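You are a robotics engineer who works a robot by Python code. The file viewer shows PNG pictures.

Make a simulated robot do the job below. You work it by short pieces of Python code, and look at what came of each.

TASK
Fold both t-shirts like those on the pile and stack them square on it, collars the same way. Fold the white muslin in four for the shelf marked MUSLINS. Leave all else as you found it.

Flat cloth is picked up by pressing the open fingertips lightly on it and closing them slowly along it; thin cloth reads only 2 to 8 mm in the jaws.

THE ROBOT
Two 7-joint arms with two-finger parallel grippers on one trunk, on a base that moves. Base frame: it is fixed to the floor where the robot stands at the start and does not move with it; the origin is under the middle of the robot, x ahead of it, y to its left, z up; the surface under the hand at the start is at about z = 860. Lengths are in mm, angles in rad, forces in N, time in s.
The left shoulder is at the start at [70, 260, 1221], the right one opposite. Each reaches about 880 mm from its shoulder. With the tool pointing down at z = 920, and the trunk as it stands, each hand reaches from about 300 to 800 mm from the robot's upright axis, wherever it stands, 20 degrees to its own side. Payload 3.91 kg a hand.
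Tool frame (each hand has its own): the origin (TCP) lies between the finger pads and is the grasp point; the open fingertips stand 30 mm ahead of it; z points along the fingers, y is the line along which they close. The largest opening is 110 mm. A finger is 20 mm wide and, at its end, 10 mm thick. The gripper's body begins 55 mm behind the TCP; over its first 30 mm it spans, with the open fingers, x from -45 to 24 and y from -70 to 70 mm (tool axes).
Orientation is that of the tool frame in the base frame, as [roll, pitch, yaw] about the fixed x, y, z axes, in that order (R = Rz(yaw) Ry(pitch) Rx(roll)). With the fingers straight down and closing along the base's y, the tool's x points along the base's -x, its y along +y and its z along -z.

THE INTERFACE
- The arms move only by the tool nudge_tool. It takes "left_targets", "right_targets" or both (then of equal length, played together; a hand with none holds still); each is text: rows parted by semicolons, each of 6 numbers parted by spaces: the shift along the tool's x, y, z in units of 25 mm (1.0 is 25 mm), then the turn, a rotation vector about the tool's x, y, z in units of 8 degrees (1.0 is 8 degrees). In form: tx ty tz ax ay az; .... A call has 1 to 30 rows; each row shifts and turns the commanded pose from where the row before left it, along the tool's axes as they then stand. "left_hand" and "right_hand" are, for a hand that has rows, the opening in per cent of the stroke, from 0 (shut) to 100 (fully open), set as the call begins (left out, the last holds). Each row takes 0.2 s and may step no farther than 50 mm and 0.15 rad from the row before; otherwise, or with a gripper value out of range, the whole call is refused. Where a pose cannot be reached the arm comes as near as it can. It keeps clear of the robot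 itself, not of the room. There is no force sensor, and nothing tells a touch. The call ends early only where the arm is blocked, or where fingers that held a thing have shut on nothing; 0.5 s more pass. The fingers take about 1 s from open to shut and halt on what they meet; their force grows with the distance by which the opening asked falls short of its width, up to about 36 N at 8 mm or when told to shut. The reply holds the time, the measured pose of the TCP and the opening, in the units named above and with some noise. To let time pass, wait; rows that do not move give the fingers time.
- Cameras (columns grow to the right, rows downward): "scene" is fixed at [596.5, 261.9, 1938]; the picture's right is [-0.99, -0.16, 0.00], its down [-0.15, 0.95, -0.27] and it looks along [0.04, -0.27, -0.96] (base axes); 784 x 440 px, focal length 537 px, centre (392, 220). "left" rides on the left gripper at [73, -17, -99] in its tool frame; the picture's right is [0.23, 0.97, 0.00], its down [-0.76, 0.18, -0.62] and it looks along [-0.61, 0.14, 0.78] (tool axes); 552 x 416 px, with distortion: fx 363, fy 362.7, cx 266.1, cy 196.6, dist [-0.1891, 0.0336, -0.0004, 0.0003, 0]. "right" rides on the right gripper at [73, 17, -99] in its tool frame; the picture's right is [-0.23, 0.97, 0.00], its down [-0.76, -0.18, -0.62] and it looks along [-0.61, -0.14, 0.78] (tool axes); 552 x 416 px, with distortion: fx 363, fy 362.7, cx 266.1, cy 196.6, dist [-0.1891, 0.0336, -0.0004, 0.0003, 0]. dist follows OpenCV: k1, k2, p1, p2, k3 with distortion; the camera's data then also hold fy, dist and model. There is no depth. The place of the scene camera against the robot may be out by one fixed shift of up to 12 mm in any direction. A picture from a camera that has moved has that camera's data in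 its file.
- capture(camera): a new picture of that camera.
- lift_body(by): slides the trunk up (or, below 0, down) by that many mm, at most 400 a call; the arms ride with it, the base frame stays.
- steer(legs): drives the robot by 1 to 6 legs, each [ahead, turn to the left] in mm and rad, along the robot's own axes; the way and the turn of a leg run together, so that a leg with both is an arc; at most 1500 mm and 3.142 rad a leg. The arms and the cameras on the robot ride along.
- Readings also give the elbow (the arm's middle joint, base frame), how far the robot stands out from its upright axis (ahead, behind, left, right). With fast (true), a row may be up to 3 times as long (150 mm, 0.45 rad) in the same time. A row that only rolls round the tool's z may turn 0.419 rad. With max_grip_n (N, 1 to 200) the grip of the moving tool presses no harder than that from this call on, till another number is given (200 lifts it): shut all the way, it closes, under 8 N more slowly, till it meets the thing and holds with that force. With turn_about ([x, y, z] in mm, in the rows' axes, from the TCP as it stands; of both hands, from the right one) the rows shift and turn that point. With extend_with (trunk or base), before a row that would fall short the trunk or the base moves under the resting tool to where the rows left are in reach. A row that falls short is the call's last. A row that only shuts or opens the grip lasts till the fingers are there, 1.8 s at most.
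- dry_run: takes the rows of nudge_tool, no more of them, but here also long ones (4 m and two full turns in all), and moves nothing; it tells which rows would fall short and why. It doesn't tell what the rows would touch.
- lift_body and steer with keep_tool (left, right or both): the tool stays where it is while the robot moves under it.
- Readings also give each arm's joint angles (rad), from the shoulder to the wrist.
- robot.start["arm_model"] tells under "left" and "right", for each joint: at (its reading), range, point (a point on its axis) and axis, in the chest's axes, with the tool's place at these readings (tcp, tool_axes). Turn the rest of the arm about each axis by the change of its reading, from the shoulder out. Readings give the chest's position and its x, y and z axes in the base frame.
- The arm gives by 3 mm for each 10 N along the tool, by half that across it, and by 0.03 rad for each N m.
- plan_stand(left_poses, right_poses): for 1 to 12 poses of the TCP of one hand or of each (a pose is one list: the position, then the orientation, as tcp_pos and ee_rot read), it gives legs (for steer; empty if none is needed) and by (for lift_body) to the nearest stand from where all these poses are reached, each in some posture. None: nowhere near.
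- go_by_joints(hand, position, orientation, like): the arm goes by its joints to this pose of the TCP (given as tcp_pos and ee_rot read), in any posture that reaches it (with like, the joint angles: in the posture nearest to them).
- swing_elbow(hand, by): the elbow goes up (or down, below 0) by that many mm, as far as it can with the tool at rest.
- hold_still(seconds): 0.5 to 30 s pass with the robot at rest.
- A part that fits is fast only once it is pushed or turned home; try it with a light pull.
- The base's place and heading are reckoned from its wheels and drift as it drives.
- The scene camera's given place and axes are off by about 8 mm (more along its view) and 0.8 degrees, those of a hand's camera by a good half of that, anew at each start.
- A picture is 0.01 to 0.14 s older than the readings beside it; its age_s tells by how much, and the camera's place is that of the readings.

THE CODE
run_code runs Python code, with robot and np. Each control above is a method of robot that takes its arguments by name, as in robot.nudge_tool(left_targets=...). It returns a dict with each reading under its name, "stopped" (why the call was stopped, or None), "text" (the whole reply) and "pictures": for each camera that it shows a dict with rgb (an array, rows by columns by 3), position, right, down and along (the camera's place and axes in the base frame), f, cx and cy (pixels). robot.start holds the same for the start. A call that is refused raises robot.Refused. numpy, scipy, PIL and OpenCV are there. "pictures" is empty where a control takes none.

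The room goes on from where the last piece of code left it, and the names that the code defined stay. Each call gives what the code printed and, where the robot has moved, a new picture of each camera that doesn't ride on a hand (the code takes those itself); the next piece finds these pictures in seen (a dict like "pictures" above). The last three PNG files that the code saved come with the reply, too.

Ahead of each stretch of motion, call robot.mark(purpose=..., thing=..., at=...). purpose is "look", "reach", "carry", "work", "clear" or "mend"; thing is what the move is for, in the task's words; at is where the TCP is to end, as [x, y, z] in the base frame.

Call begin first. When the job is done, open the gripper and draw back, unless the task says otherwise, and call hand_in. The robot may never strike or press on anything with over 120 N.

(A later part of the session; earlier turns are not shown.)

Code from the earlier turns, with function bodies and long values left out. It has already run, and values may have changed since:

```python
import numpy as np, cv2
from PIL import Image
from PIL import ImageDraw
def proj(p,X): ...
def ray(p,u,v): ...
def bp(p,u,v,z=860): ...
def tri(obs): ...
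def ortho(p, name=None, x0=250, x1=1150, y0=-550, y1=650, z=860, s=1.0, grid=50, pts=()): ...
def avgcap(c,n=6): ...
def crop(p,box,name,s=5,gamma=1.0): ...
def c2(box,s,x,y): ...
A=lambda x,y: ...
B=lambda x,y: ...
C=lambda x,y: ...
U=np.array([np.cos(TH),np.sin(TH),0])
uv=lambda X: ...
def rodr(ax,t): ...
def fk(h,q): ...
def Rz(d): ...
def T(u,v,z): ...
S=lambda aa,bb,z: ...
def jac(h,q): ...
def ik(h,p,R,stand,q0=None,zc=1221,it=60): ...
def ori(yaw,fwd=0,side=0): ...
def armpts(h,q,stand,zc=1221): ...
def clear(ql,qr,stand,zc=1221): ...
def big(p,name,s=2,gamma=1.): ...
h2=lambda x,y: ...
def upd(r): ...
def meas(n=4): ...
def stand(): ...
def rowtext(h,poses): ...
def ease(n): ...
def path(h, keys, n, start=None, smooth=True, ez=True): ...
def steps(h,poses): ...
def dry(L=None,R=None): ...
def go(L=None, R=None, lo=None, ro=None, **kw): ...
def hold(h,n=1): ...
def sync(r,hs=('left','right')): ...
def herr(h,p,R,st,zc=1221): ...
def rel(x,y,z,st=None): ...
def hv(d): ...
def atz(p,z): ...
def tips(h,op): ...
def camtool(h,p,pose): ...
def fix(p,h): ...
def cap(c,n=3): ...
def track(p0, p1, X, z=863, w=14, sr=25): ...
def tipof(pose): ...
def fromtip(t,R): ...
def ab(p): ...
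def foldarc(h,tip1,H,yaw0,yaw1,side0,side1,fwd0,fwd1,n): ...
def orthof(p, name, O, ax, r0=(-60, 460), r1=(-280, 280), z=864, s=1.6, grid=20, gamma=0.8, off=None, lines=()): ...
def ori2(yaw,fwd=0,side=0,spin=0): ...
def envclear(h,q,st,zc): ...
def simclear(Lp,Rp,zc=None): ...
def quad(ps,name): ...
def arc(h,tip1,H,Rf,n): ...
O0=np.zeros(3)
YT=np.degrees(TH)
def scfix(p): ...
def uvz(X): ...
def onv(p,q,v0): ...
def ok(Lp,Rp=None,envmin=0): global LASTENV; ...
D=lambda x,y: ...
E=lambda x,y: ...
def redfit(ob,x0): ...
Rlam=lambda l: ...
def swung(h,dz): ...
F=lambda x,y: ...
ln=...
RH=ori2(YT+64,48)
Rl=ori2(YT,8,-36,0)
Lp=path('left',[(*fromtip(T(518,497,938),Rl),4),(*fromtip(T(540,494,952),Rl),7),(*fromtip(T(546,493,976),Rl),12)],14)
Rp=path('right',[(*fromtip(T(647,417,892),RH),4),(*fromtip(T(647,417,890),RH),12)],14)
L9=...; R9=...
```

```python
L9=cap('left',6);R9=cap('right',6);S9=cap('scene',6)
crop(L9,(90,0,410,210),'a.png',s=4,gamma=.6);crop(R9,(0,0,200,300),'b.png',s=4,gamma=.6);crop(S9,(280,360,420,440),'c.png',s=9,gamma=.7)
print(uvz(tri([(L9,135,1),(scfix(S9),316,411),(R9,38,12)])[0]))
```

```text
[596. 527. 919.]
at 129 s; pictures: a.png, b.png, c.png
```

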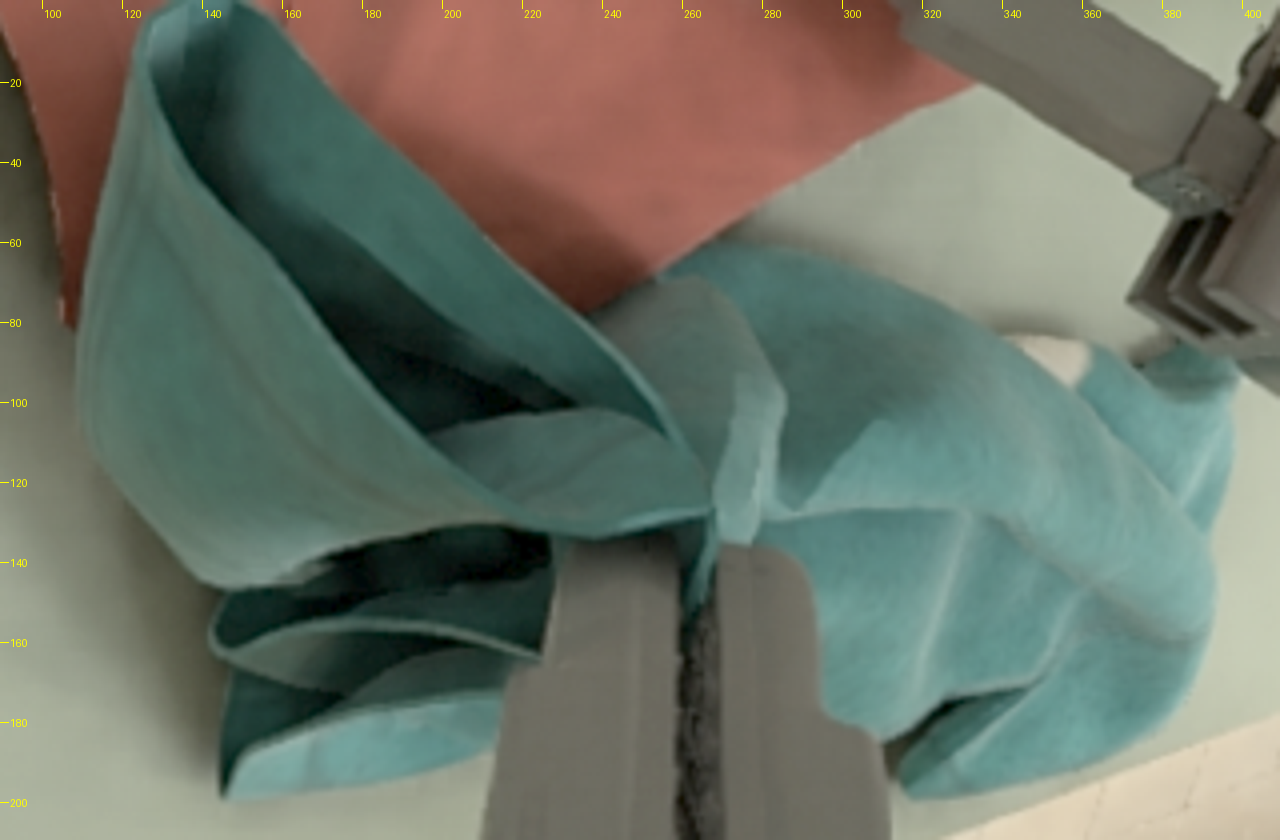

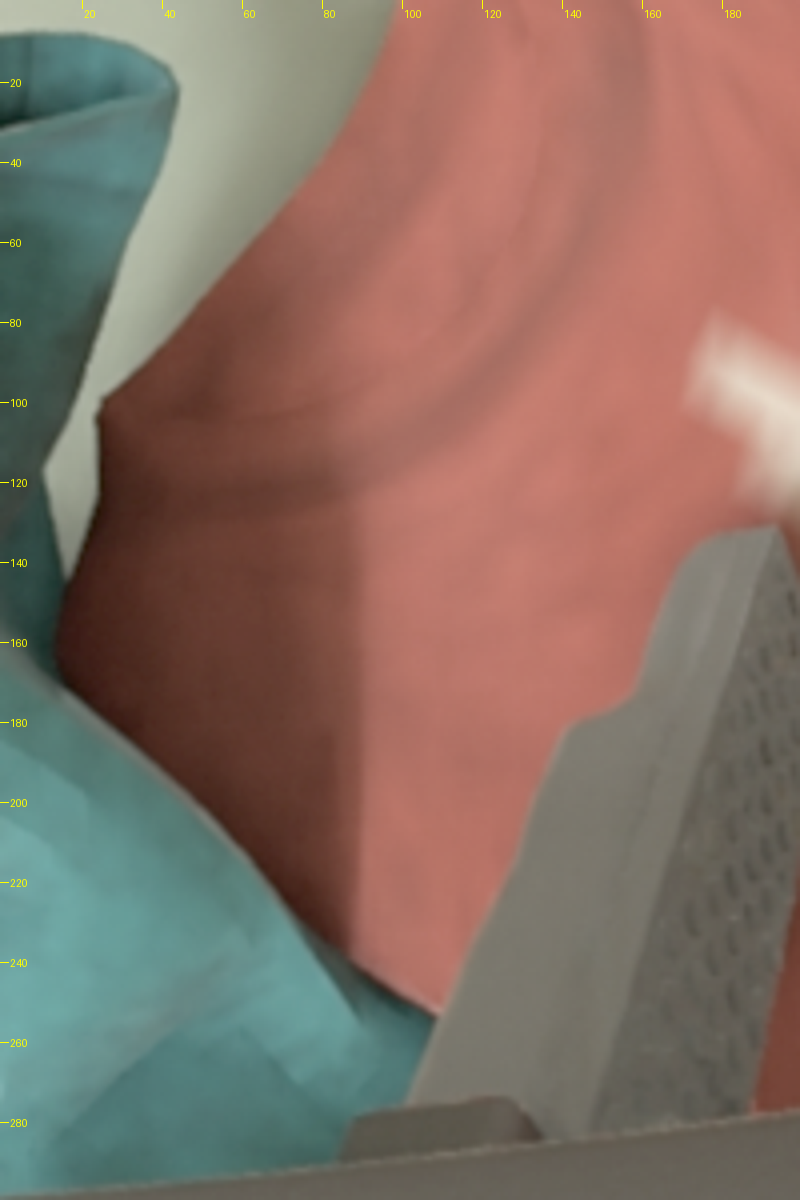

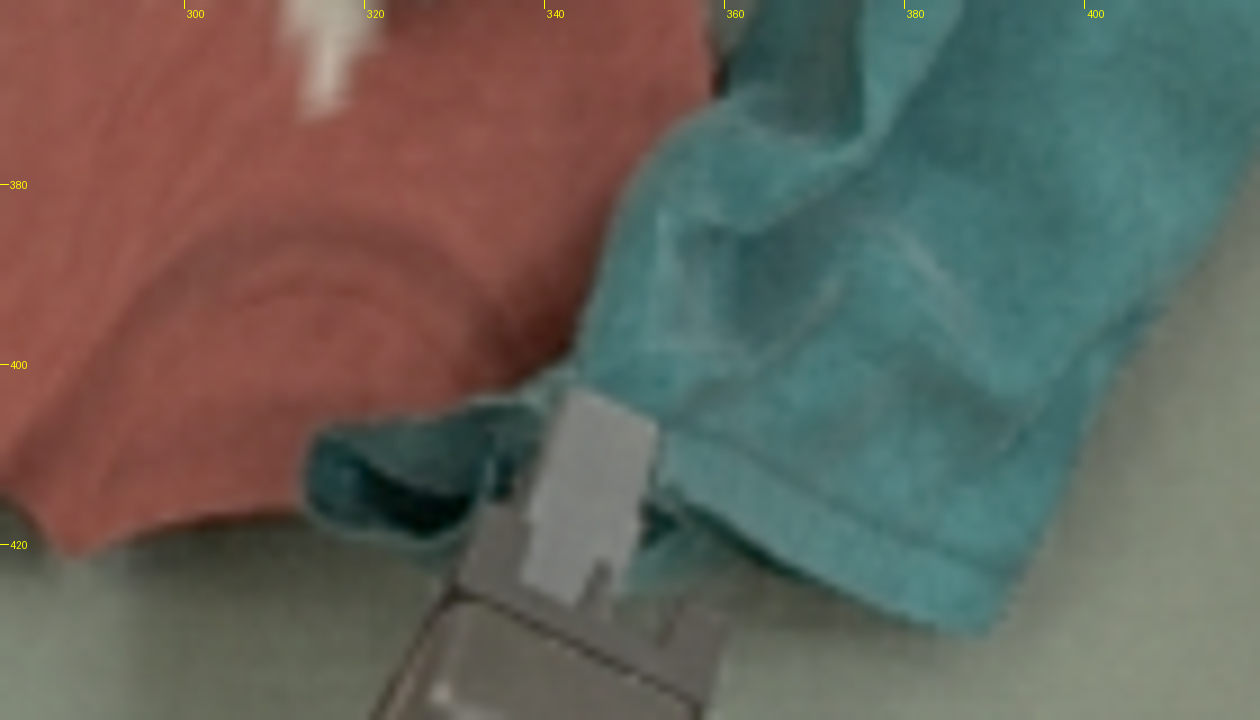

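```python
Lp=path('left',[(*fromtip(T(525,485,1020),ori2(YT,12,-30,5)),4),(*fromtip(T(505,420,1150),ori2(YT,22,-18,30)),11),(*fromtip(T(510,290,1260),ori2(YT,32,-8,65)),20)],26)
Rp=path('right',[(*fromtip(T(640,400,935),RH),3),(*fromtip(T(600,230,1040),ori2(YT+64,54)),10),(*fromtip(T(490,70,1150),ori2(YT+66,62)),20)],26)
if ok(Lp,Rp):
    robot.mark(purpose='carry',thing='teal t-shirt, bring its hem corner to the right hand',at=list(Lp[-1][0]))
    r=go(Lp,Rp,max_grip_n=25)
    R9=cap('right');L9=cap('left');S9=cap('scene'); big(L9,'a.png',gamma=.7);big(R9,'b.png',gamma=.7);big(S9,'c.png')
```

```text
clear 118 at 0 ikerr 0 40 env {'l_wall': (17, 7)} qend [ 2.58  0.71 -1.65  2.33 -1.29  0.39  1.19] [ 2.39  0.53 -2.35  2.49 -0.   -0.41 -1.01]
L steps [23.37  0.07]
R steps [32.51  0.01]
right hand would fall short: row 22, 23, 24, 25, 26 (row 22: joint 4 at its end (1 is at the shoulder); short by 6.0 mm and 0.0 rad; the last pose is in reach with the trunk moved by -150.0 mm; with extend_with the robot looks for a place from which the rows are in reach)
at 129 s; pictures: scene
```

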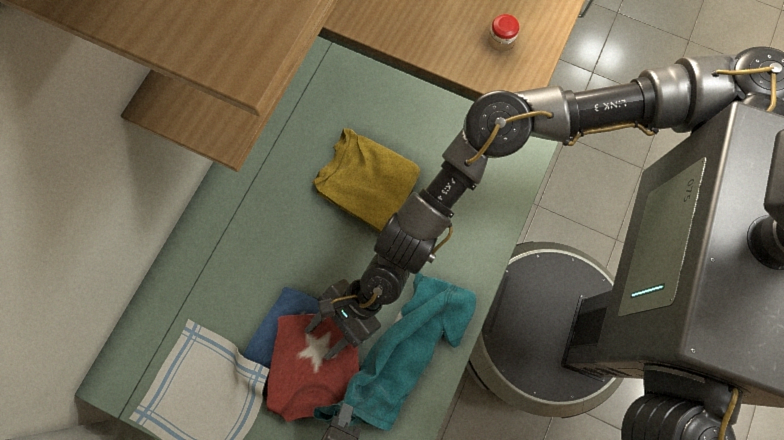

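```python
Lp=path('left',[(*fromtip(T(525,485,1020),ori2(YT,12,-30,5)),4),(*fromtip(T(510,420,1150),ori2(YT,22,-18,30)),11),(*fromtip(T(545,300,1260),ori2(YT,32,-8,65)),20)],26)
Rp=path('right',[(*fromtip(T(640,400,935),RH),3),(*fromtip(T(610,230,1040),ori2(YT+68,54)),10),(*fromtip(T(545,90,1150),ori2(YT+80,62)),20)],26)
if ok(Lp,Rp):
    robot.mark(purpose='carry',thing='teal t-shirt, bring its hem corner to the right hand',at=list(Lp[-1][0]))
    r=go(Lp,Rp,max_grip_n=25)
    R9=cap('right');L9=cap('left');S9=cap('scene'); big(L9,'a.png',gamma=.7);big(R9,'b.png',gamma=.7);big(S9,'c.png')
```

```text
clear 118 at 0 ikerr 0 0 env {'l_wall': (17, 7)} qend [ 2.52  0.71 -1.68  2.22 -1.31  0.34  1.06] [ 1.9   0.75 -1.74  2.32 -0.41 -0.12 -1.26]
L steps [23.32  0.07]
R steps [32.31  0.03]
every row is in reach
left at [590.0, 153.6, 1284.4] err [-1.   0.9 -0.8] [ 0. -4.  0.] open 2.6 q [2.564, 0.698, -1.745, 2.222, -1.262, 0.34, 1.07] elb [296. 562.] 1477.0
right at [537.9, -83.5, 1164.4] err [-0.1 -1.6  0.3] [ 1.  2. -4.] open 50.2 q [1.897, 0.756, -1.733, 2.318, -0.419, -0.108, -1.26] elb [ 487. -402.] 1311.0
at 136 s; pictures: scene, a.png, b.png, c.png
```

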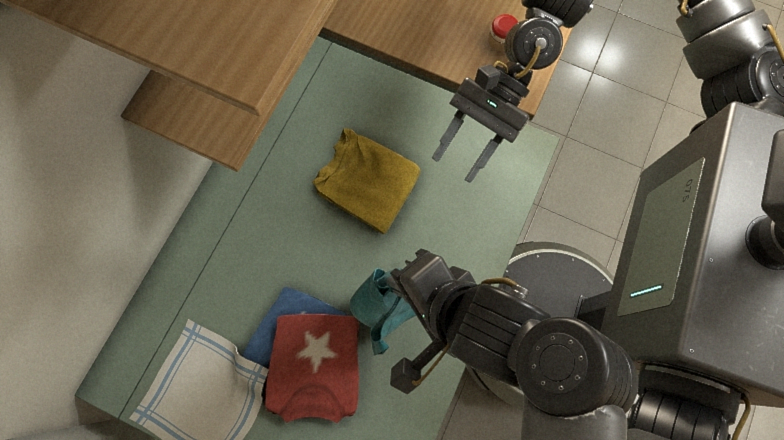

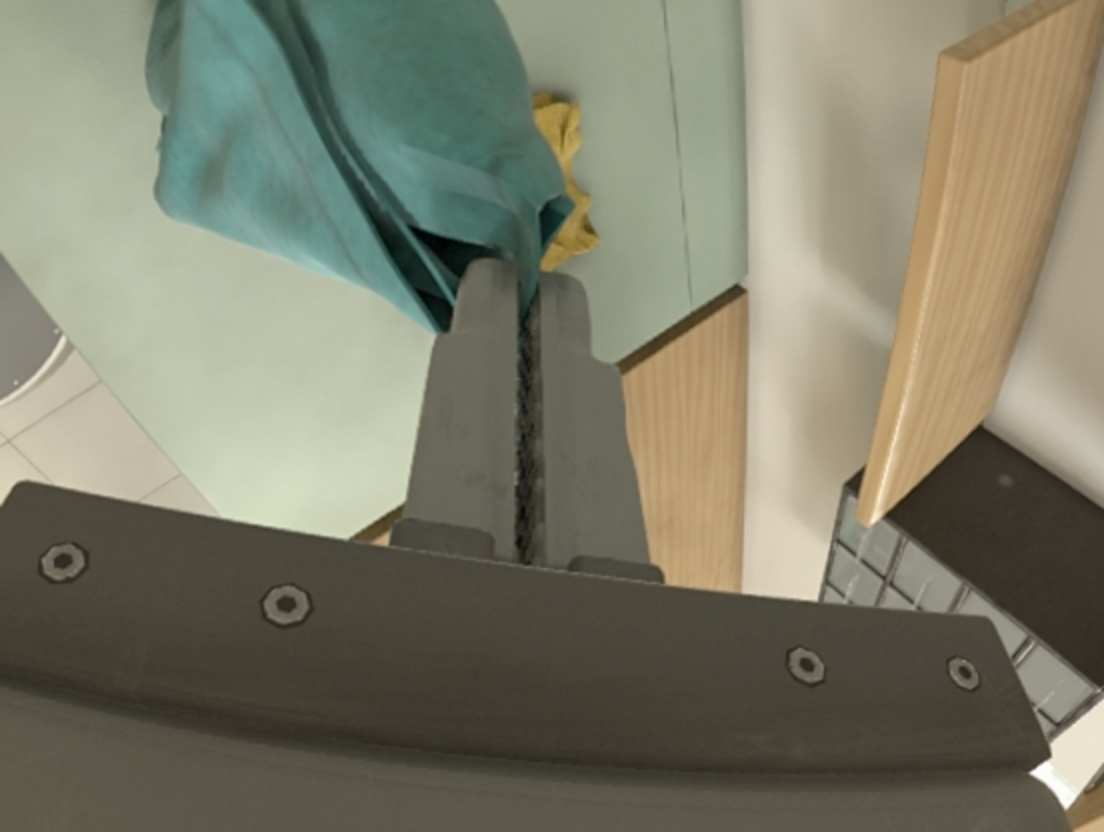

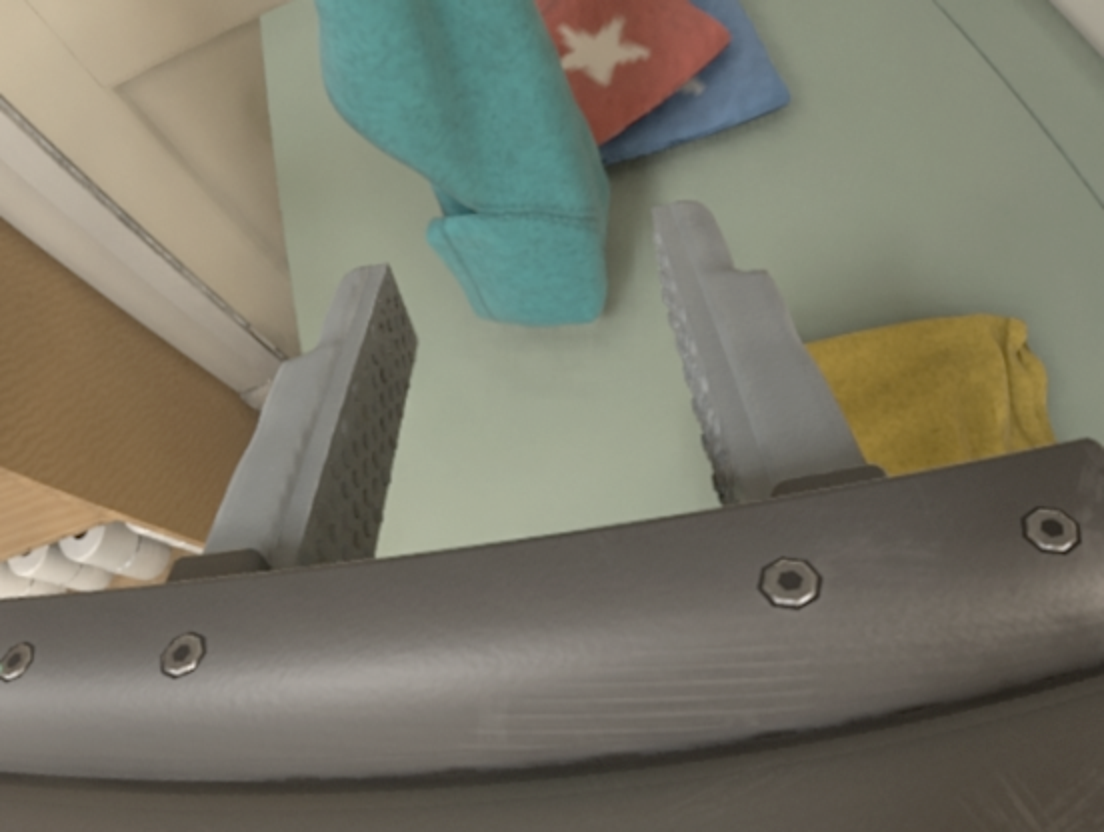

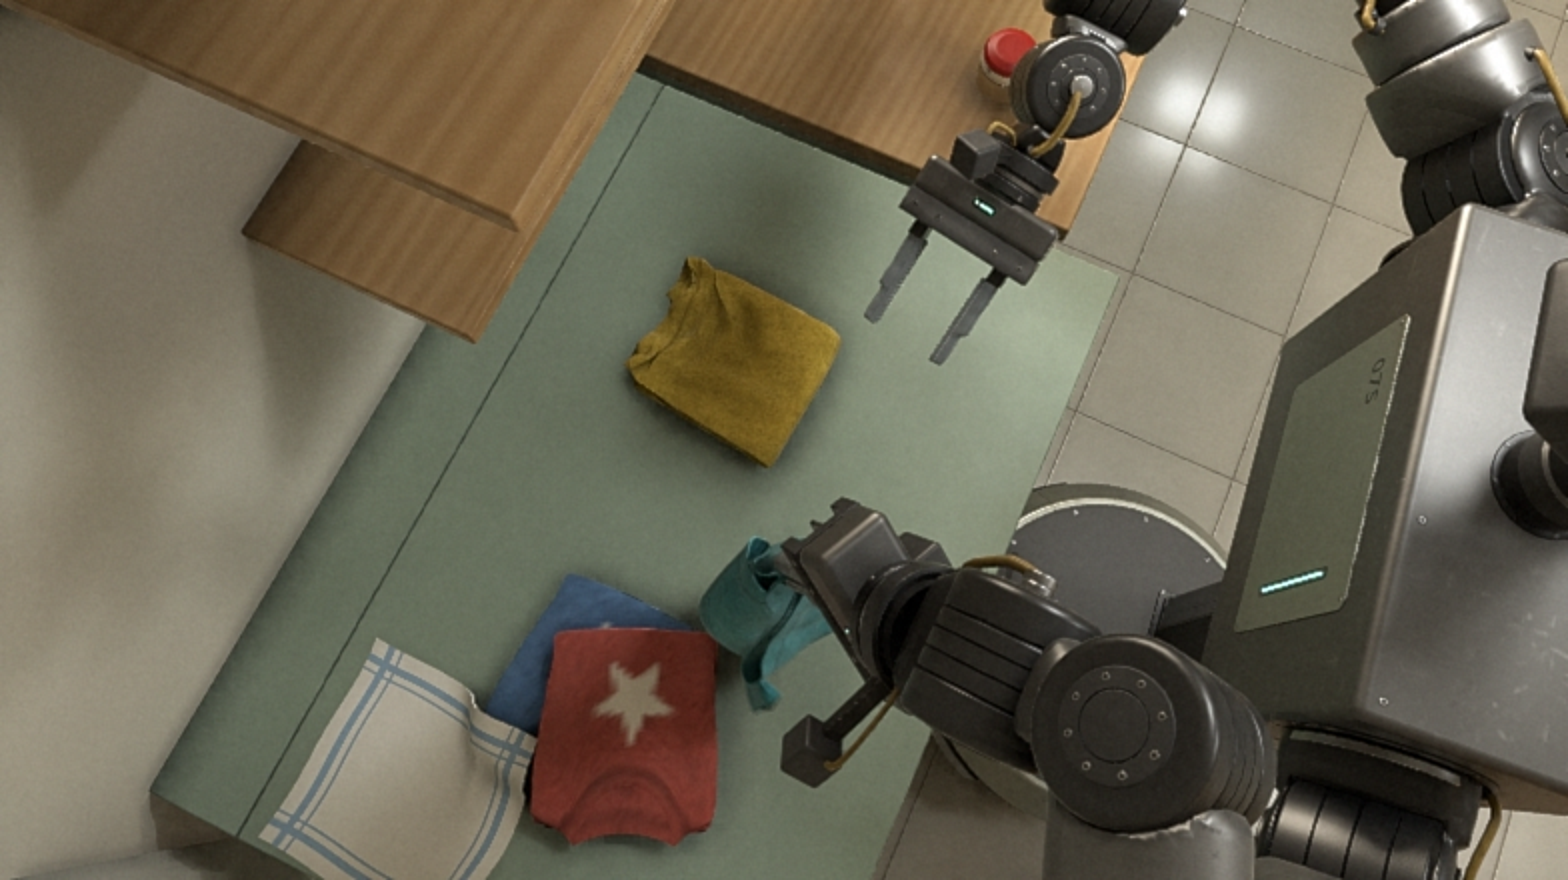

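```python
L9=cap('left',6);S9=cap('scene',6)
crop(L9,(60,0,320,190),'a.png',s=5,gamma=.7);crop(S9,(335,255,445,370),'b.png',s=9,gamma=.7);crop(L9,(400,0,552,290),'c.png',s=4,gamma=1.2)
S9f=scfix(S9)
for q in[(380,354),(350,303),(415,316)]:
    print(q,[(z,proj(L9,bp(S9f,*q,z)).round(),proj(R9,bp(S9f,*q,z)).round()) for z in(1000,1100,1150,1200)])
```

```text
(380, 354) [(1000, array([ 60., -45.]), array([207.,  12.])), (1100, array([ 68., -48.]), array([171., -62.])), (1150, array([ 75., -50.]), array([ 150., -107.])), (1200, array([ 86., -53.]), array([ 123., -161.]))]
(350, 303) [(1000, array([167., -22.]), array([288.,  15.])), (1100, array([195., -19.]), array([255., -69.])), (1150, array([216., -15.]), array([ 233., -120.])), (1200, array([248., -10.]), array([ 207., -182.]))]
(415, 316) [(1000, array([73., 52.]), array([197.,  67.])), (1100, array([83., 69.]), array([154., -16.])), (1150, array([92., 83.]), array([128., -68.])), (1200, array([105., 104.]), array([  97., -128.]))]
at 137 s; pictures: a.png, b.png, c.png
```

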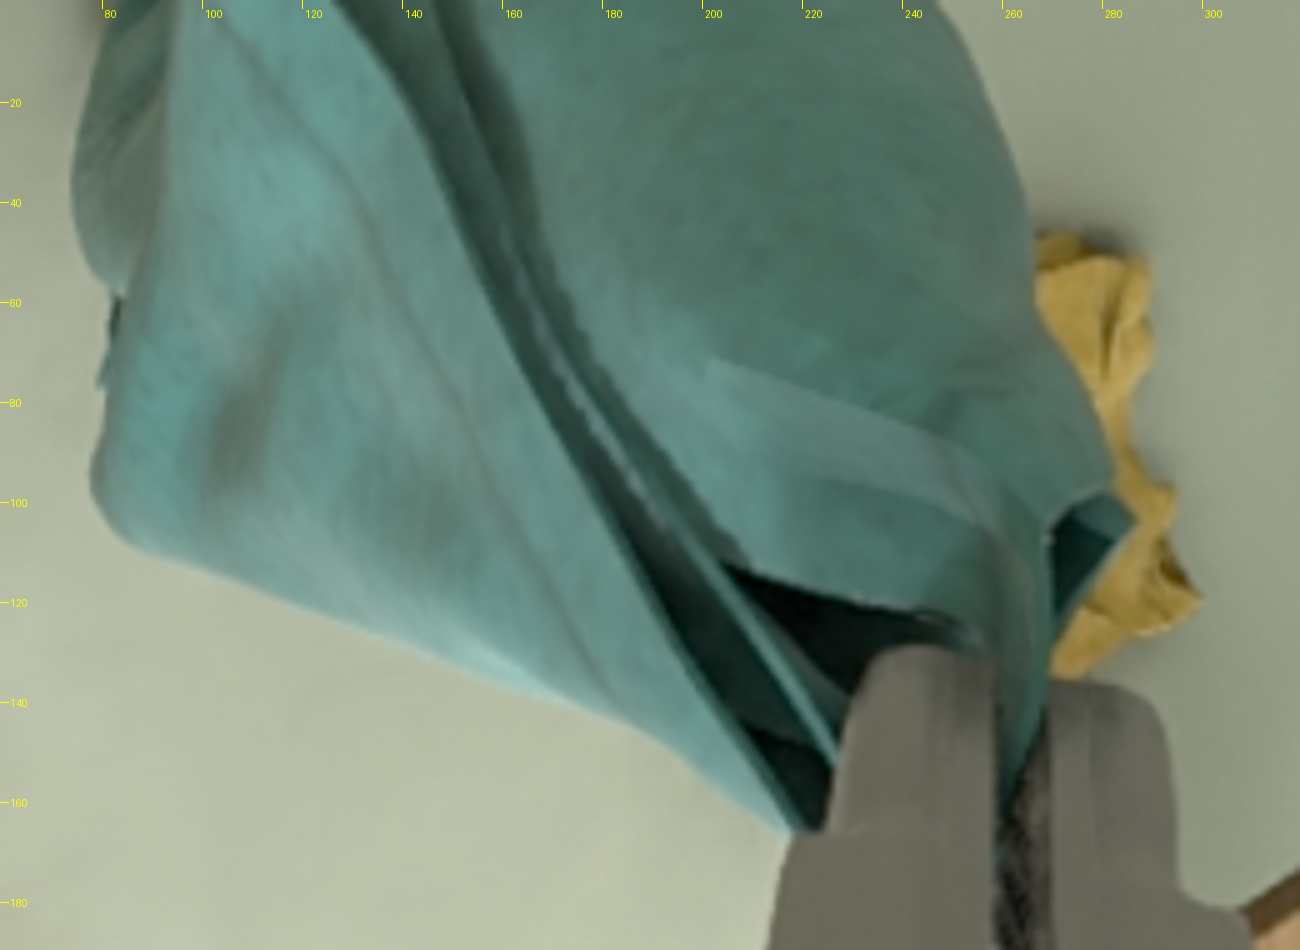

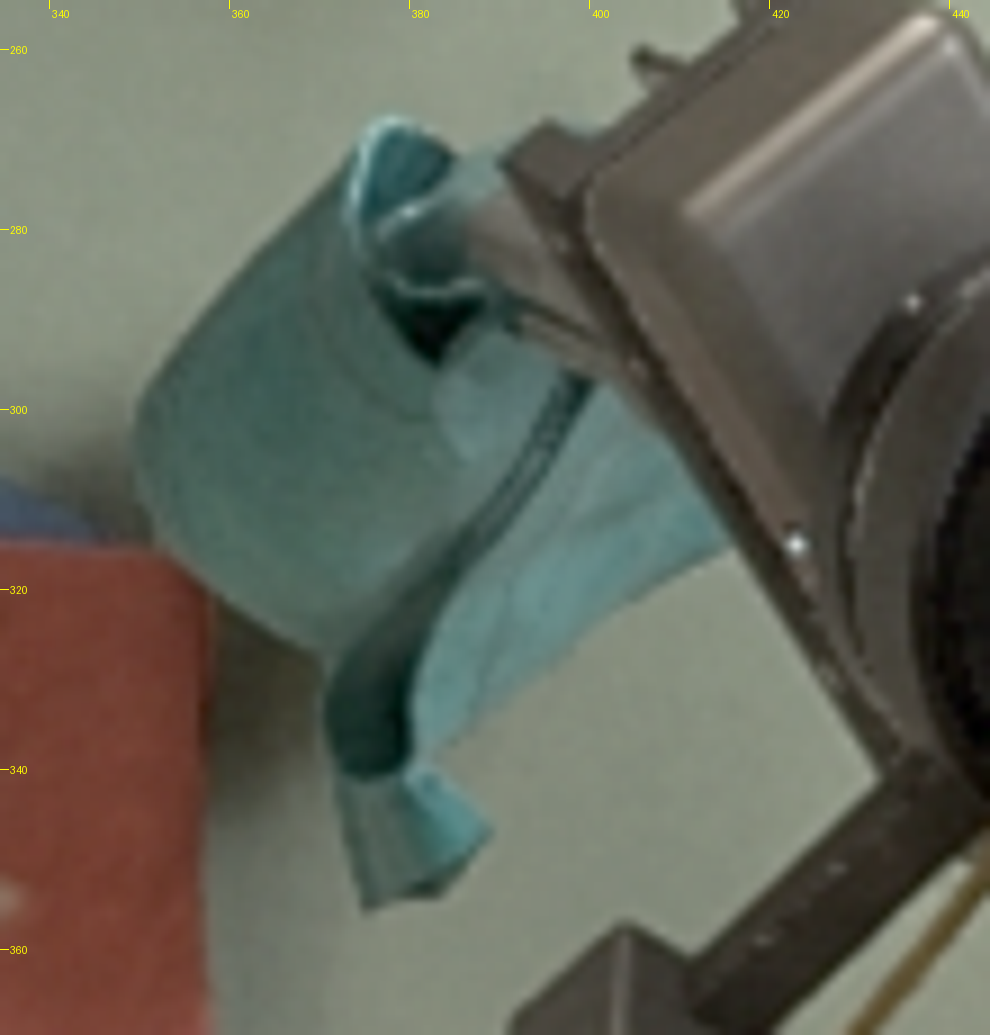

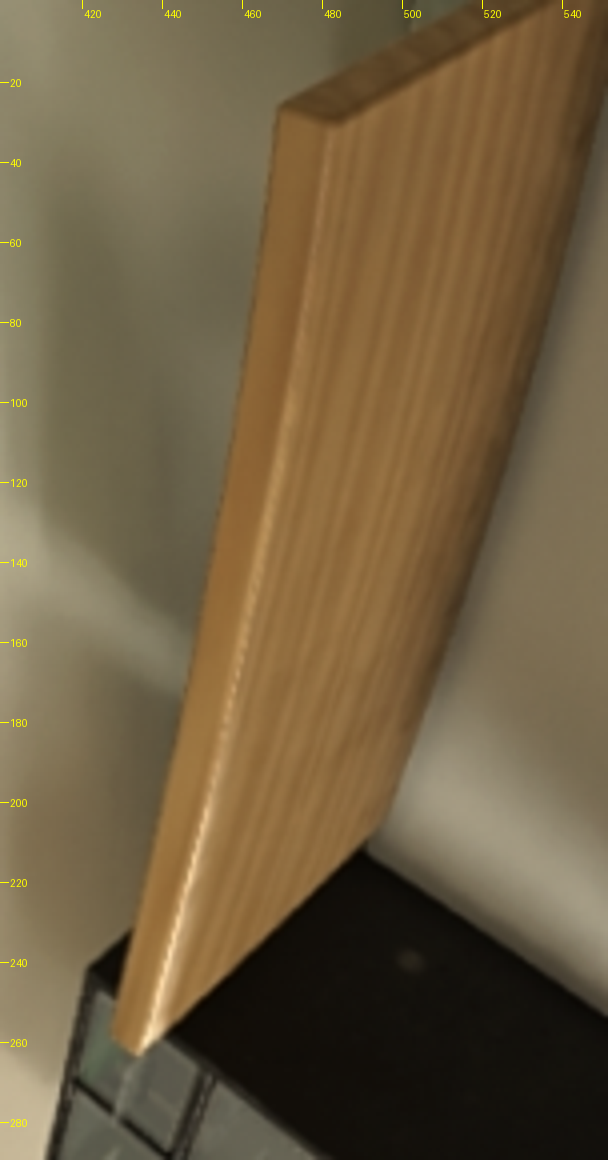

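```python
Lp=path('left',[(*fromtip(T(545,290,1350),ori2(YT,36,-8,-20)),20)],16)
Rp=path('right',[(*fromtip(T(550,110,1075),ori2(YT+82,66)),20)],16)
if ok(Lp,Rp):
    robot.mark(purpose='reach',thing='teal t-shirt, shoulder',at=list(T(550,270,1030)))
    r=go(Lp,Rp)
    R10=cap('right');L10=cap('left');S10=cap('scene'); big(L10,'a.png',gamma=.7);big(R10,'b.png',gamma=.7);crop(S10,(320,230,470,380),'c.png',s=6,gamma=.7)
```

```text
clear 239 at 2 ikerr 0 0 env {} qend [ 2.73  0.63 -1.77  2.02 -1.29  0.48 -0.54] [ 1.64  0.71 -1.78  2.26 -0.25 -0.21 -1.55]
L steps [7.1  0.12]
R steps [6.3  0.01]
every row is in reach
left at [585.5, 144.6, 1373.8] err [-1.2  1.1 -0.2] [-4.  1.  3.] open 2.6 q [2.728, 0.63, -1.766, 2.019, -1.292, 0.476, -0.529] elb [261. 538.] 1515.0
right at [548.1, -66.1, 1087.6] err [-0.5 -0.9  0.4] [-3.  4. -2.] open 50.2 q [1.646, 0.721, -1.787, 2.262, -0.255, -0.194, -1.548] elb [ 508. -390.] 1237.0
at 141 s; pictures: scene, a.png, b.png, c.png
```

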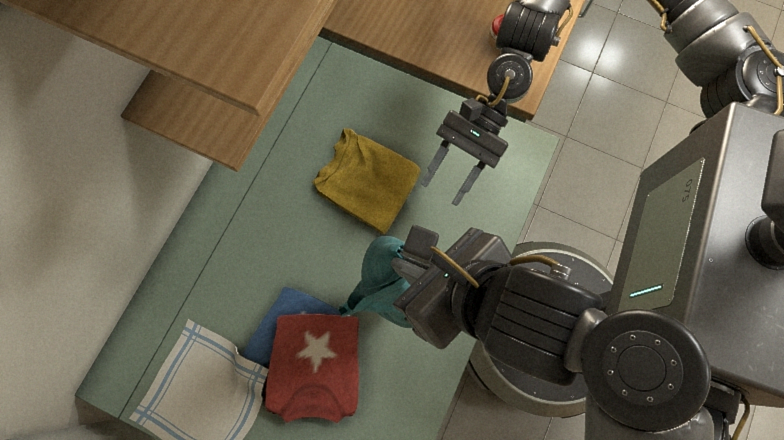

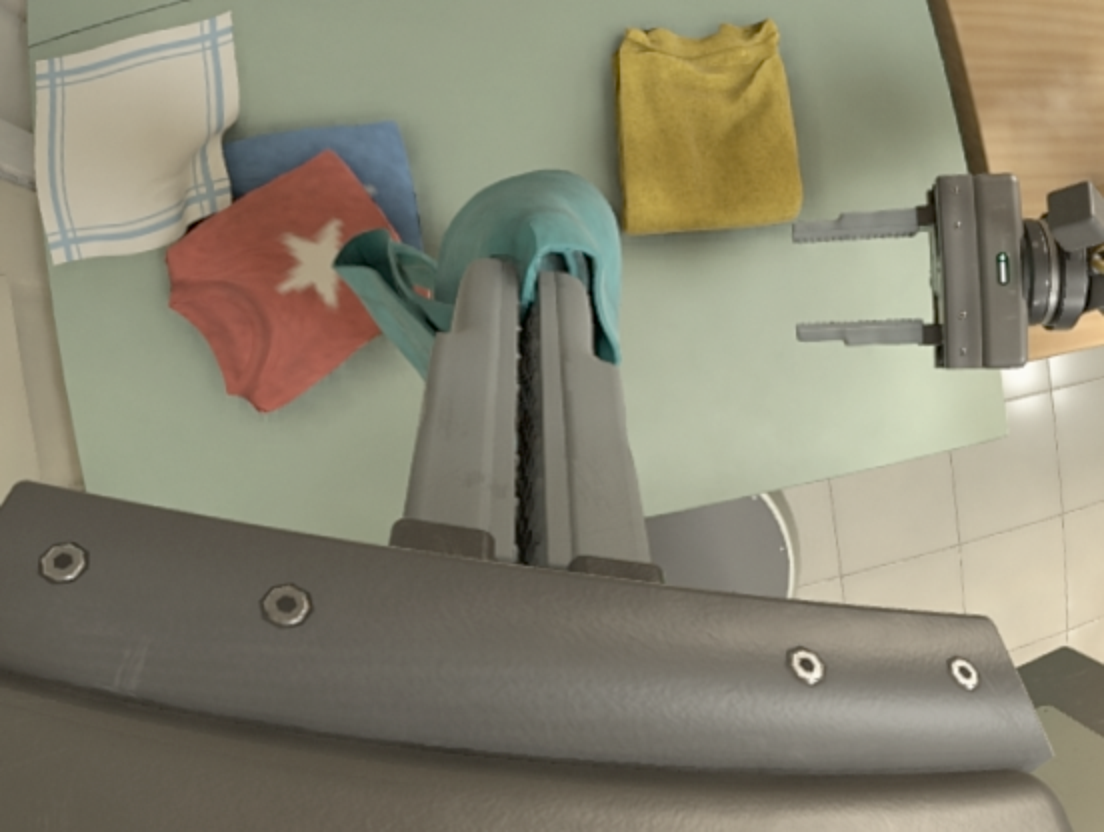

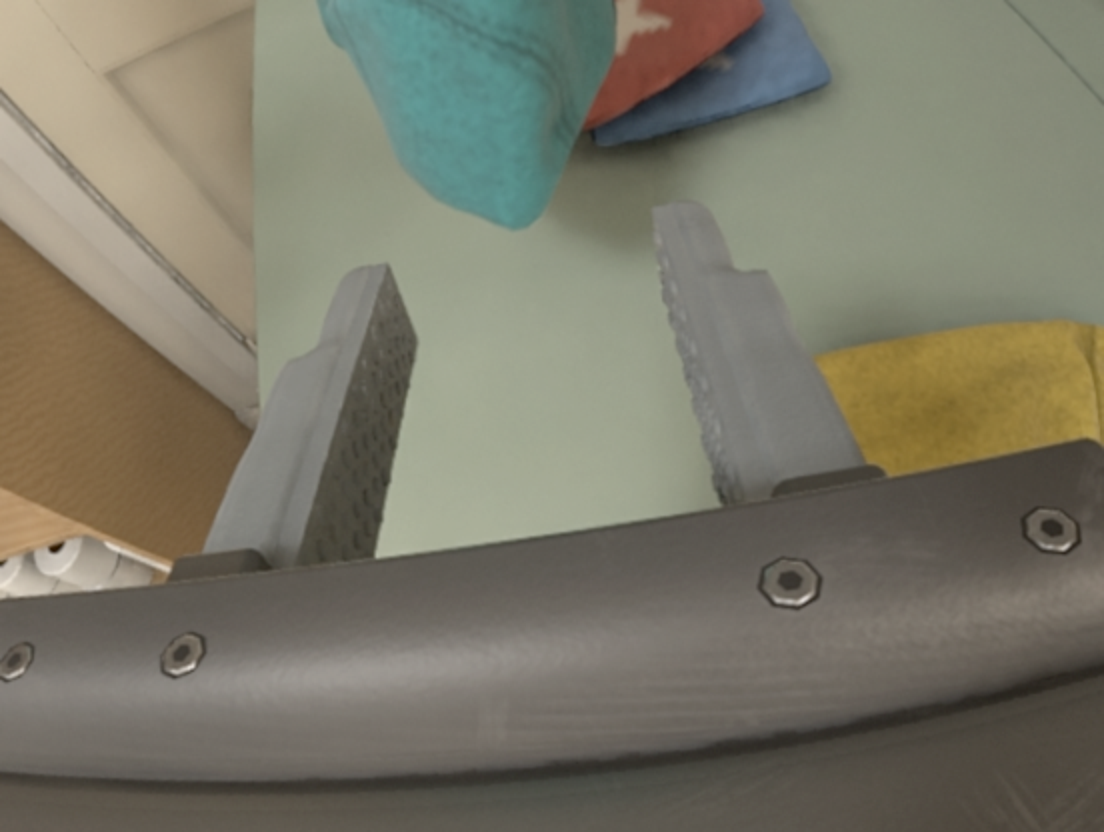

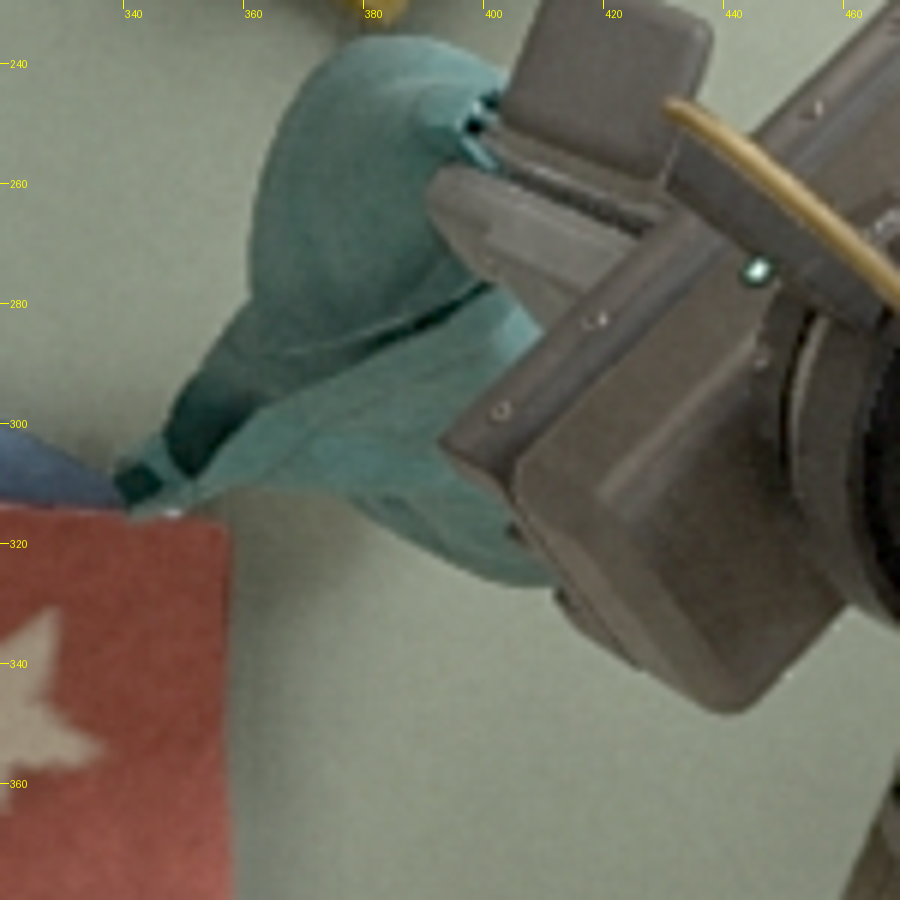

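```python
R10=cap('right',8)
def enh(p,box,name,s=6,g=1.):
    a_=p['rgb'][box[1]:box[3],box[0]:box[2]].astype(np.float32)
    a_=cv2.resize(a_,None,fx=s,fy=s,interpolation=cv2.INTER_CUBIC)
    bl=cv2.GaussianBlur(a_,(0,0),s*6); sm=cv2.GaussianBlur(a_,(0,0),s*.5)
    out=np.clip(255*(np.clip(bl,0,255)/255)**.7+(sm-bl)*2.6*g,0,255).astype(np.uint8)
    im=Image.fromarray(out); d=ImageDraw.Draw(im)
    for u in range((box[0]//20+1)*20,box[2],20): d.text(((u-box[0]+.5)*s,0),'|'+str(u),fill=(255,255,0))
    for v in range((box[1]//20+1)*20,box[3],20): d.text((0,(v-box[1]+.5)*s-5),'-'+str(v),fill=(255,255,0))
    im.save(name)
enh(R10,(150,0,320,130),'a.png',7); enh(R9,(150,0,320,175),'b.png',6)
```

```text
at 141 s; pictures: a.png, b.png
```

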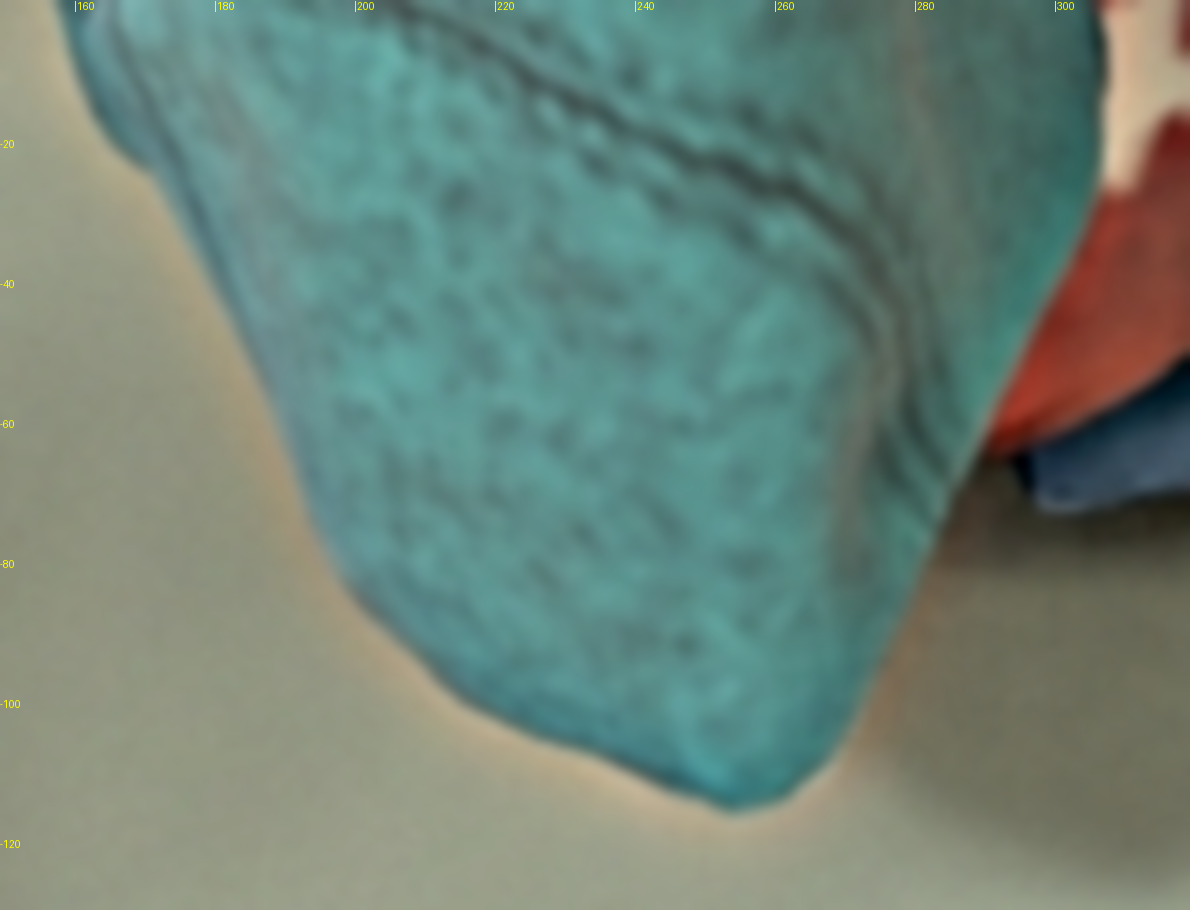

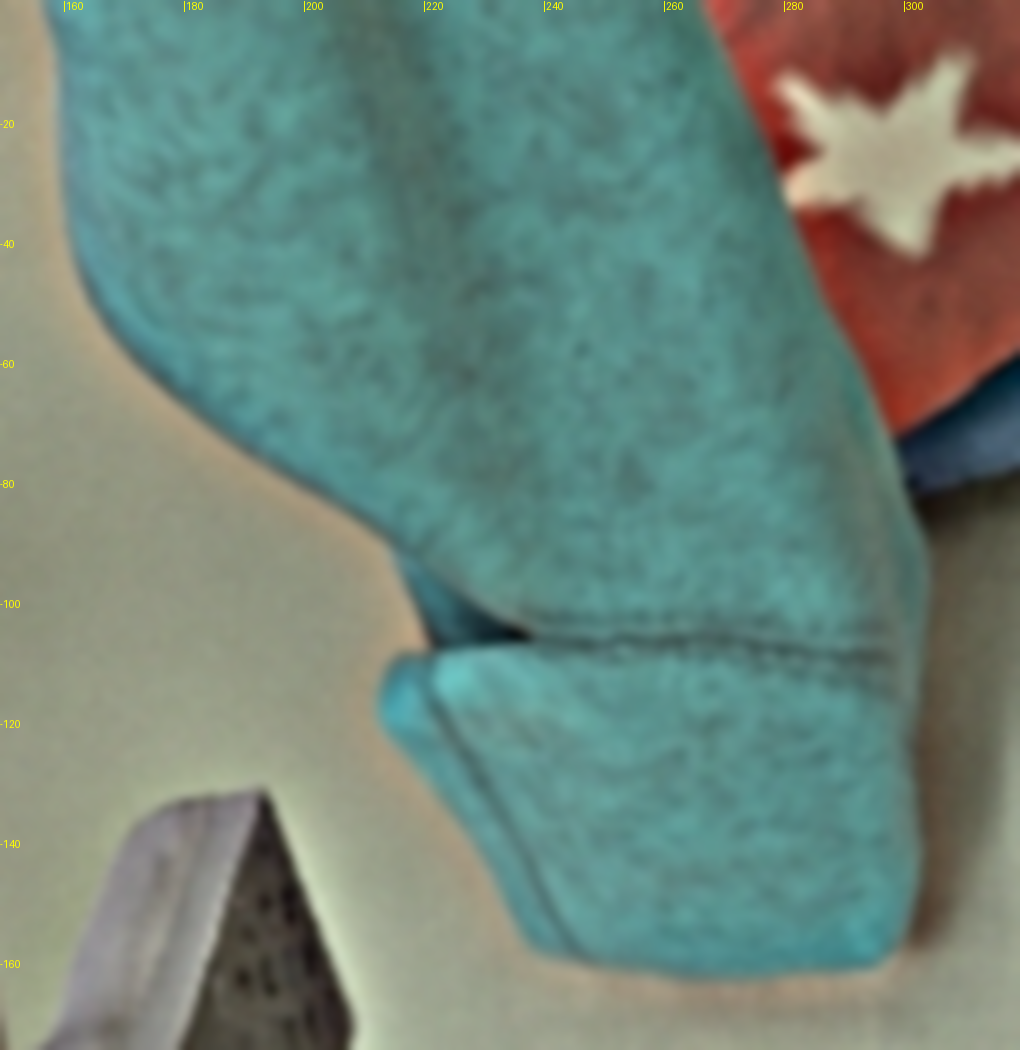

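```python
for q in[(255,114),(200,85),(170,25),(283,70)]: print(q,[uvz(onv(R10,q,v0)) for v0 in(240,270,300,330)])
Rp=path('right',[(*fromtip(T(545,175,1010),ori2(YT+84,72)),20)],9)
if ok(None,Rp):
    r=go(None,Rp)
    R11=cap('right',6);L11=cap('left'); big(R11,'b.png',gamma=.7); enh(R11,(120,0,380,200),'a.png',5)
```

```text
(255, 114) [array([544., 240., 943.]), array([542., 270., 909.]), array([541., 300., 875.]), array([539., 330., 841.])]
(200, 85) [array([511., 240., 996.]), array([505., 270., 969.]), array([499., 300., 943.]), array([493., 330., 916.])]
(170, 25) [array([ 512.,  240., 1055.]), array([ 506.,  270., 1037.]), array([ 500.,  300., 1018.]), array([ 494.,  330., 1000.])]
(283, 70) [array([577., 240., 983.]), array([580., 270., 954.]), array([583., 300., 926.]), array([586., 330., 898.])]
clear 282 at 0 ikerr 0 0 env {} qend [ 2.73  0.63 -1.77  2.02 -1.29  0.48 -0.53] [ 1.38  0.55 -1.8   2.11 -0.05 -0.25 -1.82]
R steps [13.18  0.02]
every row is in reach
right at [561.2, -3.5, 1019.8] err [-0.3 -0.9  0.5] [ 3. -3.  0.] open 50.2 q [1.384, 0.559, -1.805, 2.11, -0.049, -0.236, -1.824] elb [ 529. -337.] 1152.0
at 144 s; pictures: scene, b.png, a.png
```

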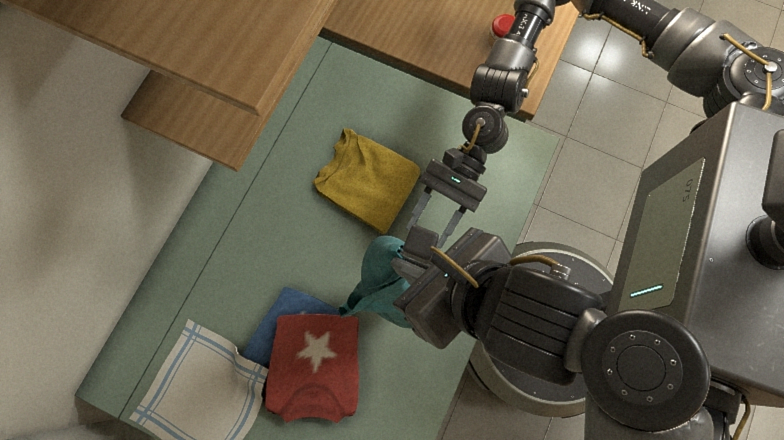

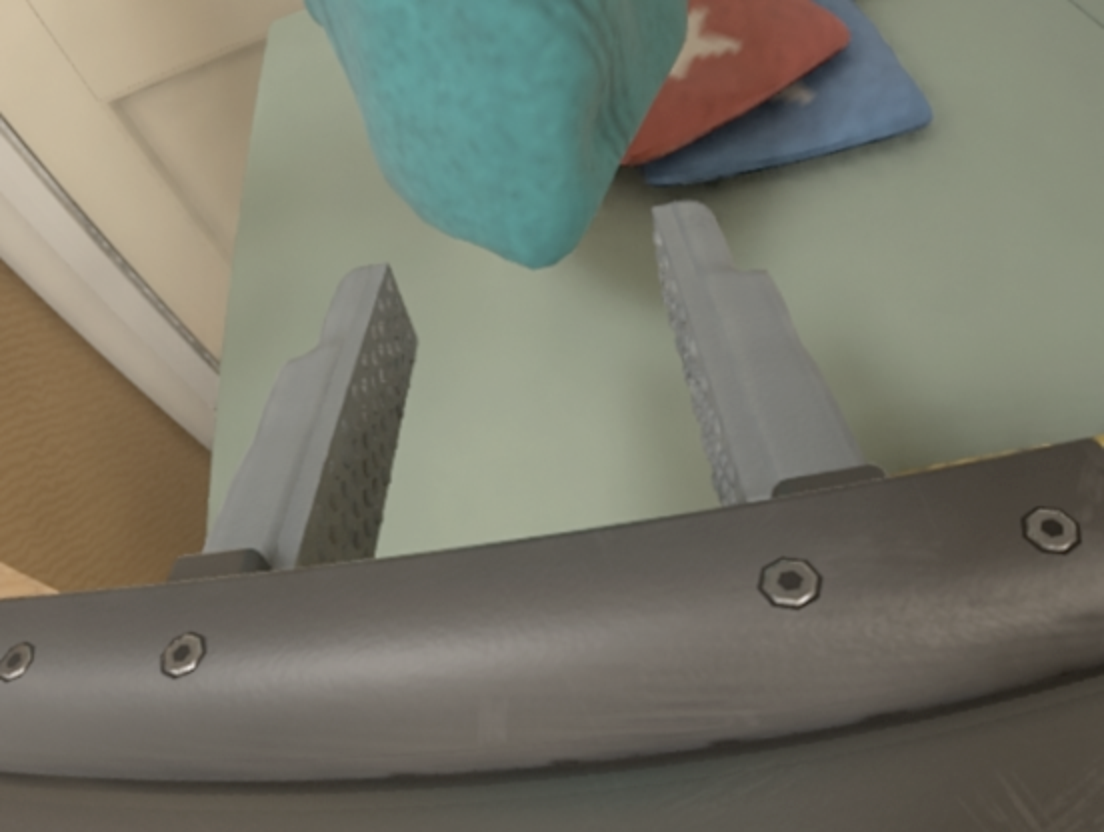

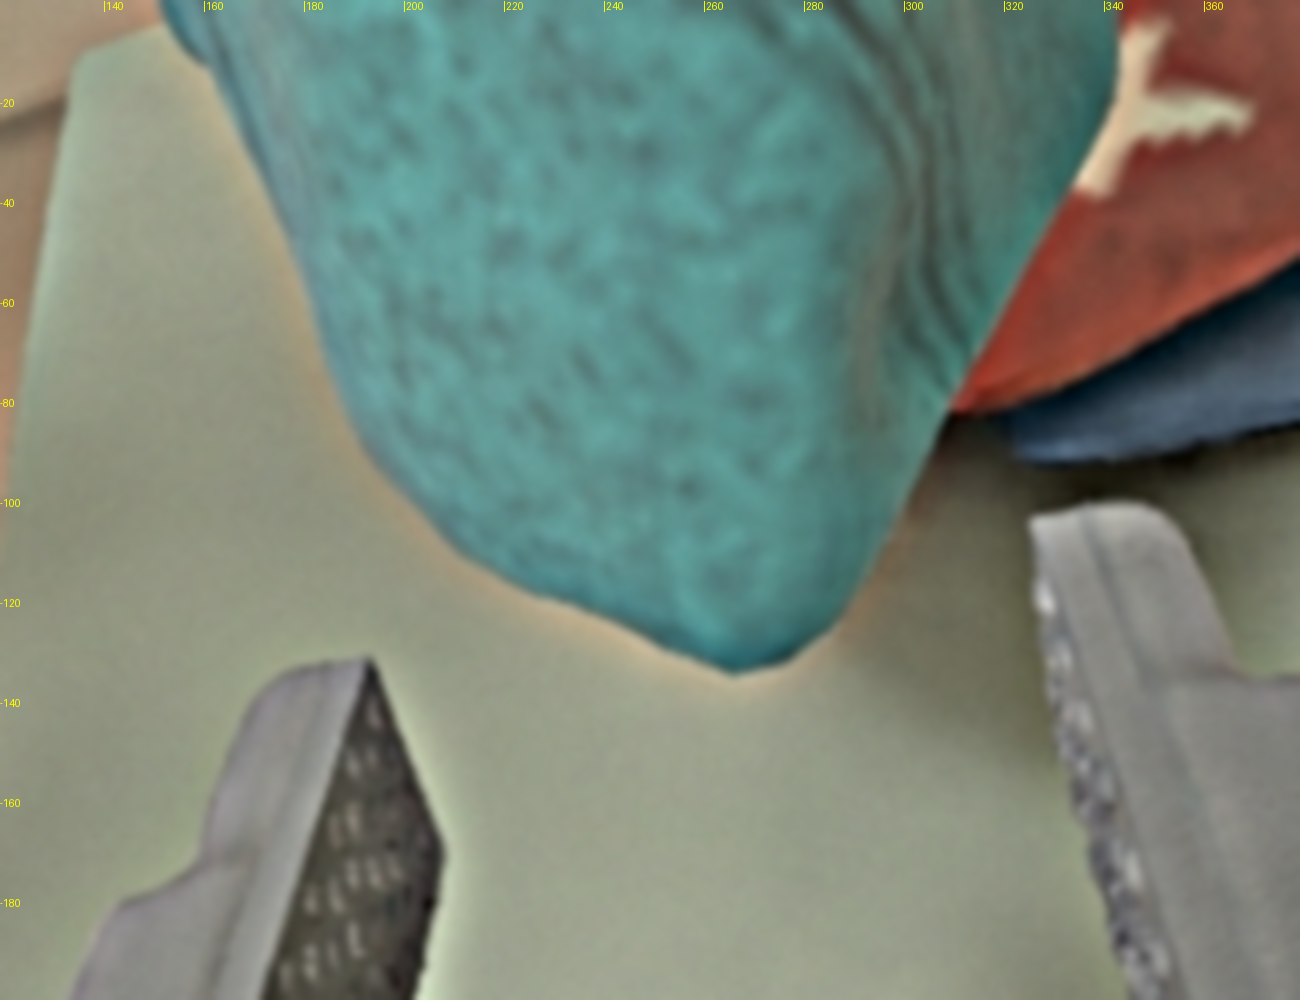

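```python
for n,q0,q1 in[('low',(254,114),(266,134)),('speck',(247,91),(257,97)),('s2',(233,76),(236,72)),('s3',(214,27),(211,9)),('seam sil',(285,67),(313,74)),('notch',(170,24),(160,12)),('seam',(278,50),(304,42)),('left',(198,84),(192,90))]:
    X,e=tri([(R10,*q0),(R11,*q1)]); print(n,uvz(X),e)
print(uvz(R10['position']),uvz(R11['position']))
```

```text
low [544. 221. 964.] [0.4 0.4]
speck [546. 216. 996.] [0.4 0.4]
s2 [ 540.  219. 1013.] [0.3 0.3]
s3 [ 536.  264. 1025.] [0.7 0.7]
seam sil [582. 257. 968.] [0.7 0.7]
notch [ 499.  311. 1013.] [0.1 0.1]
seam [ 577.  238. 1005.] [0.2 0.2]
left [506. 262. 978.] [0.6 0.6]
[ 555.   21. 1190.] [ 552.   74. 1115.]
at 144 s; pictures: none, as the robot has not moved
```

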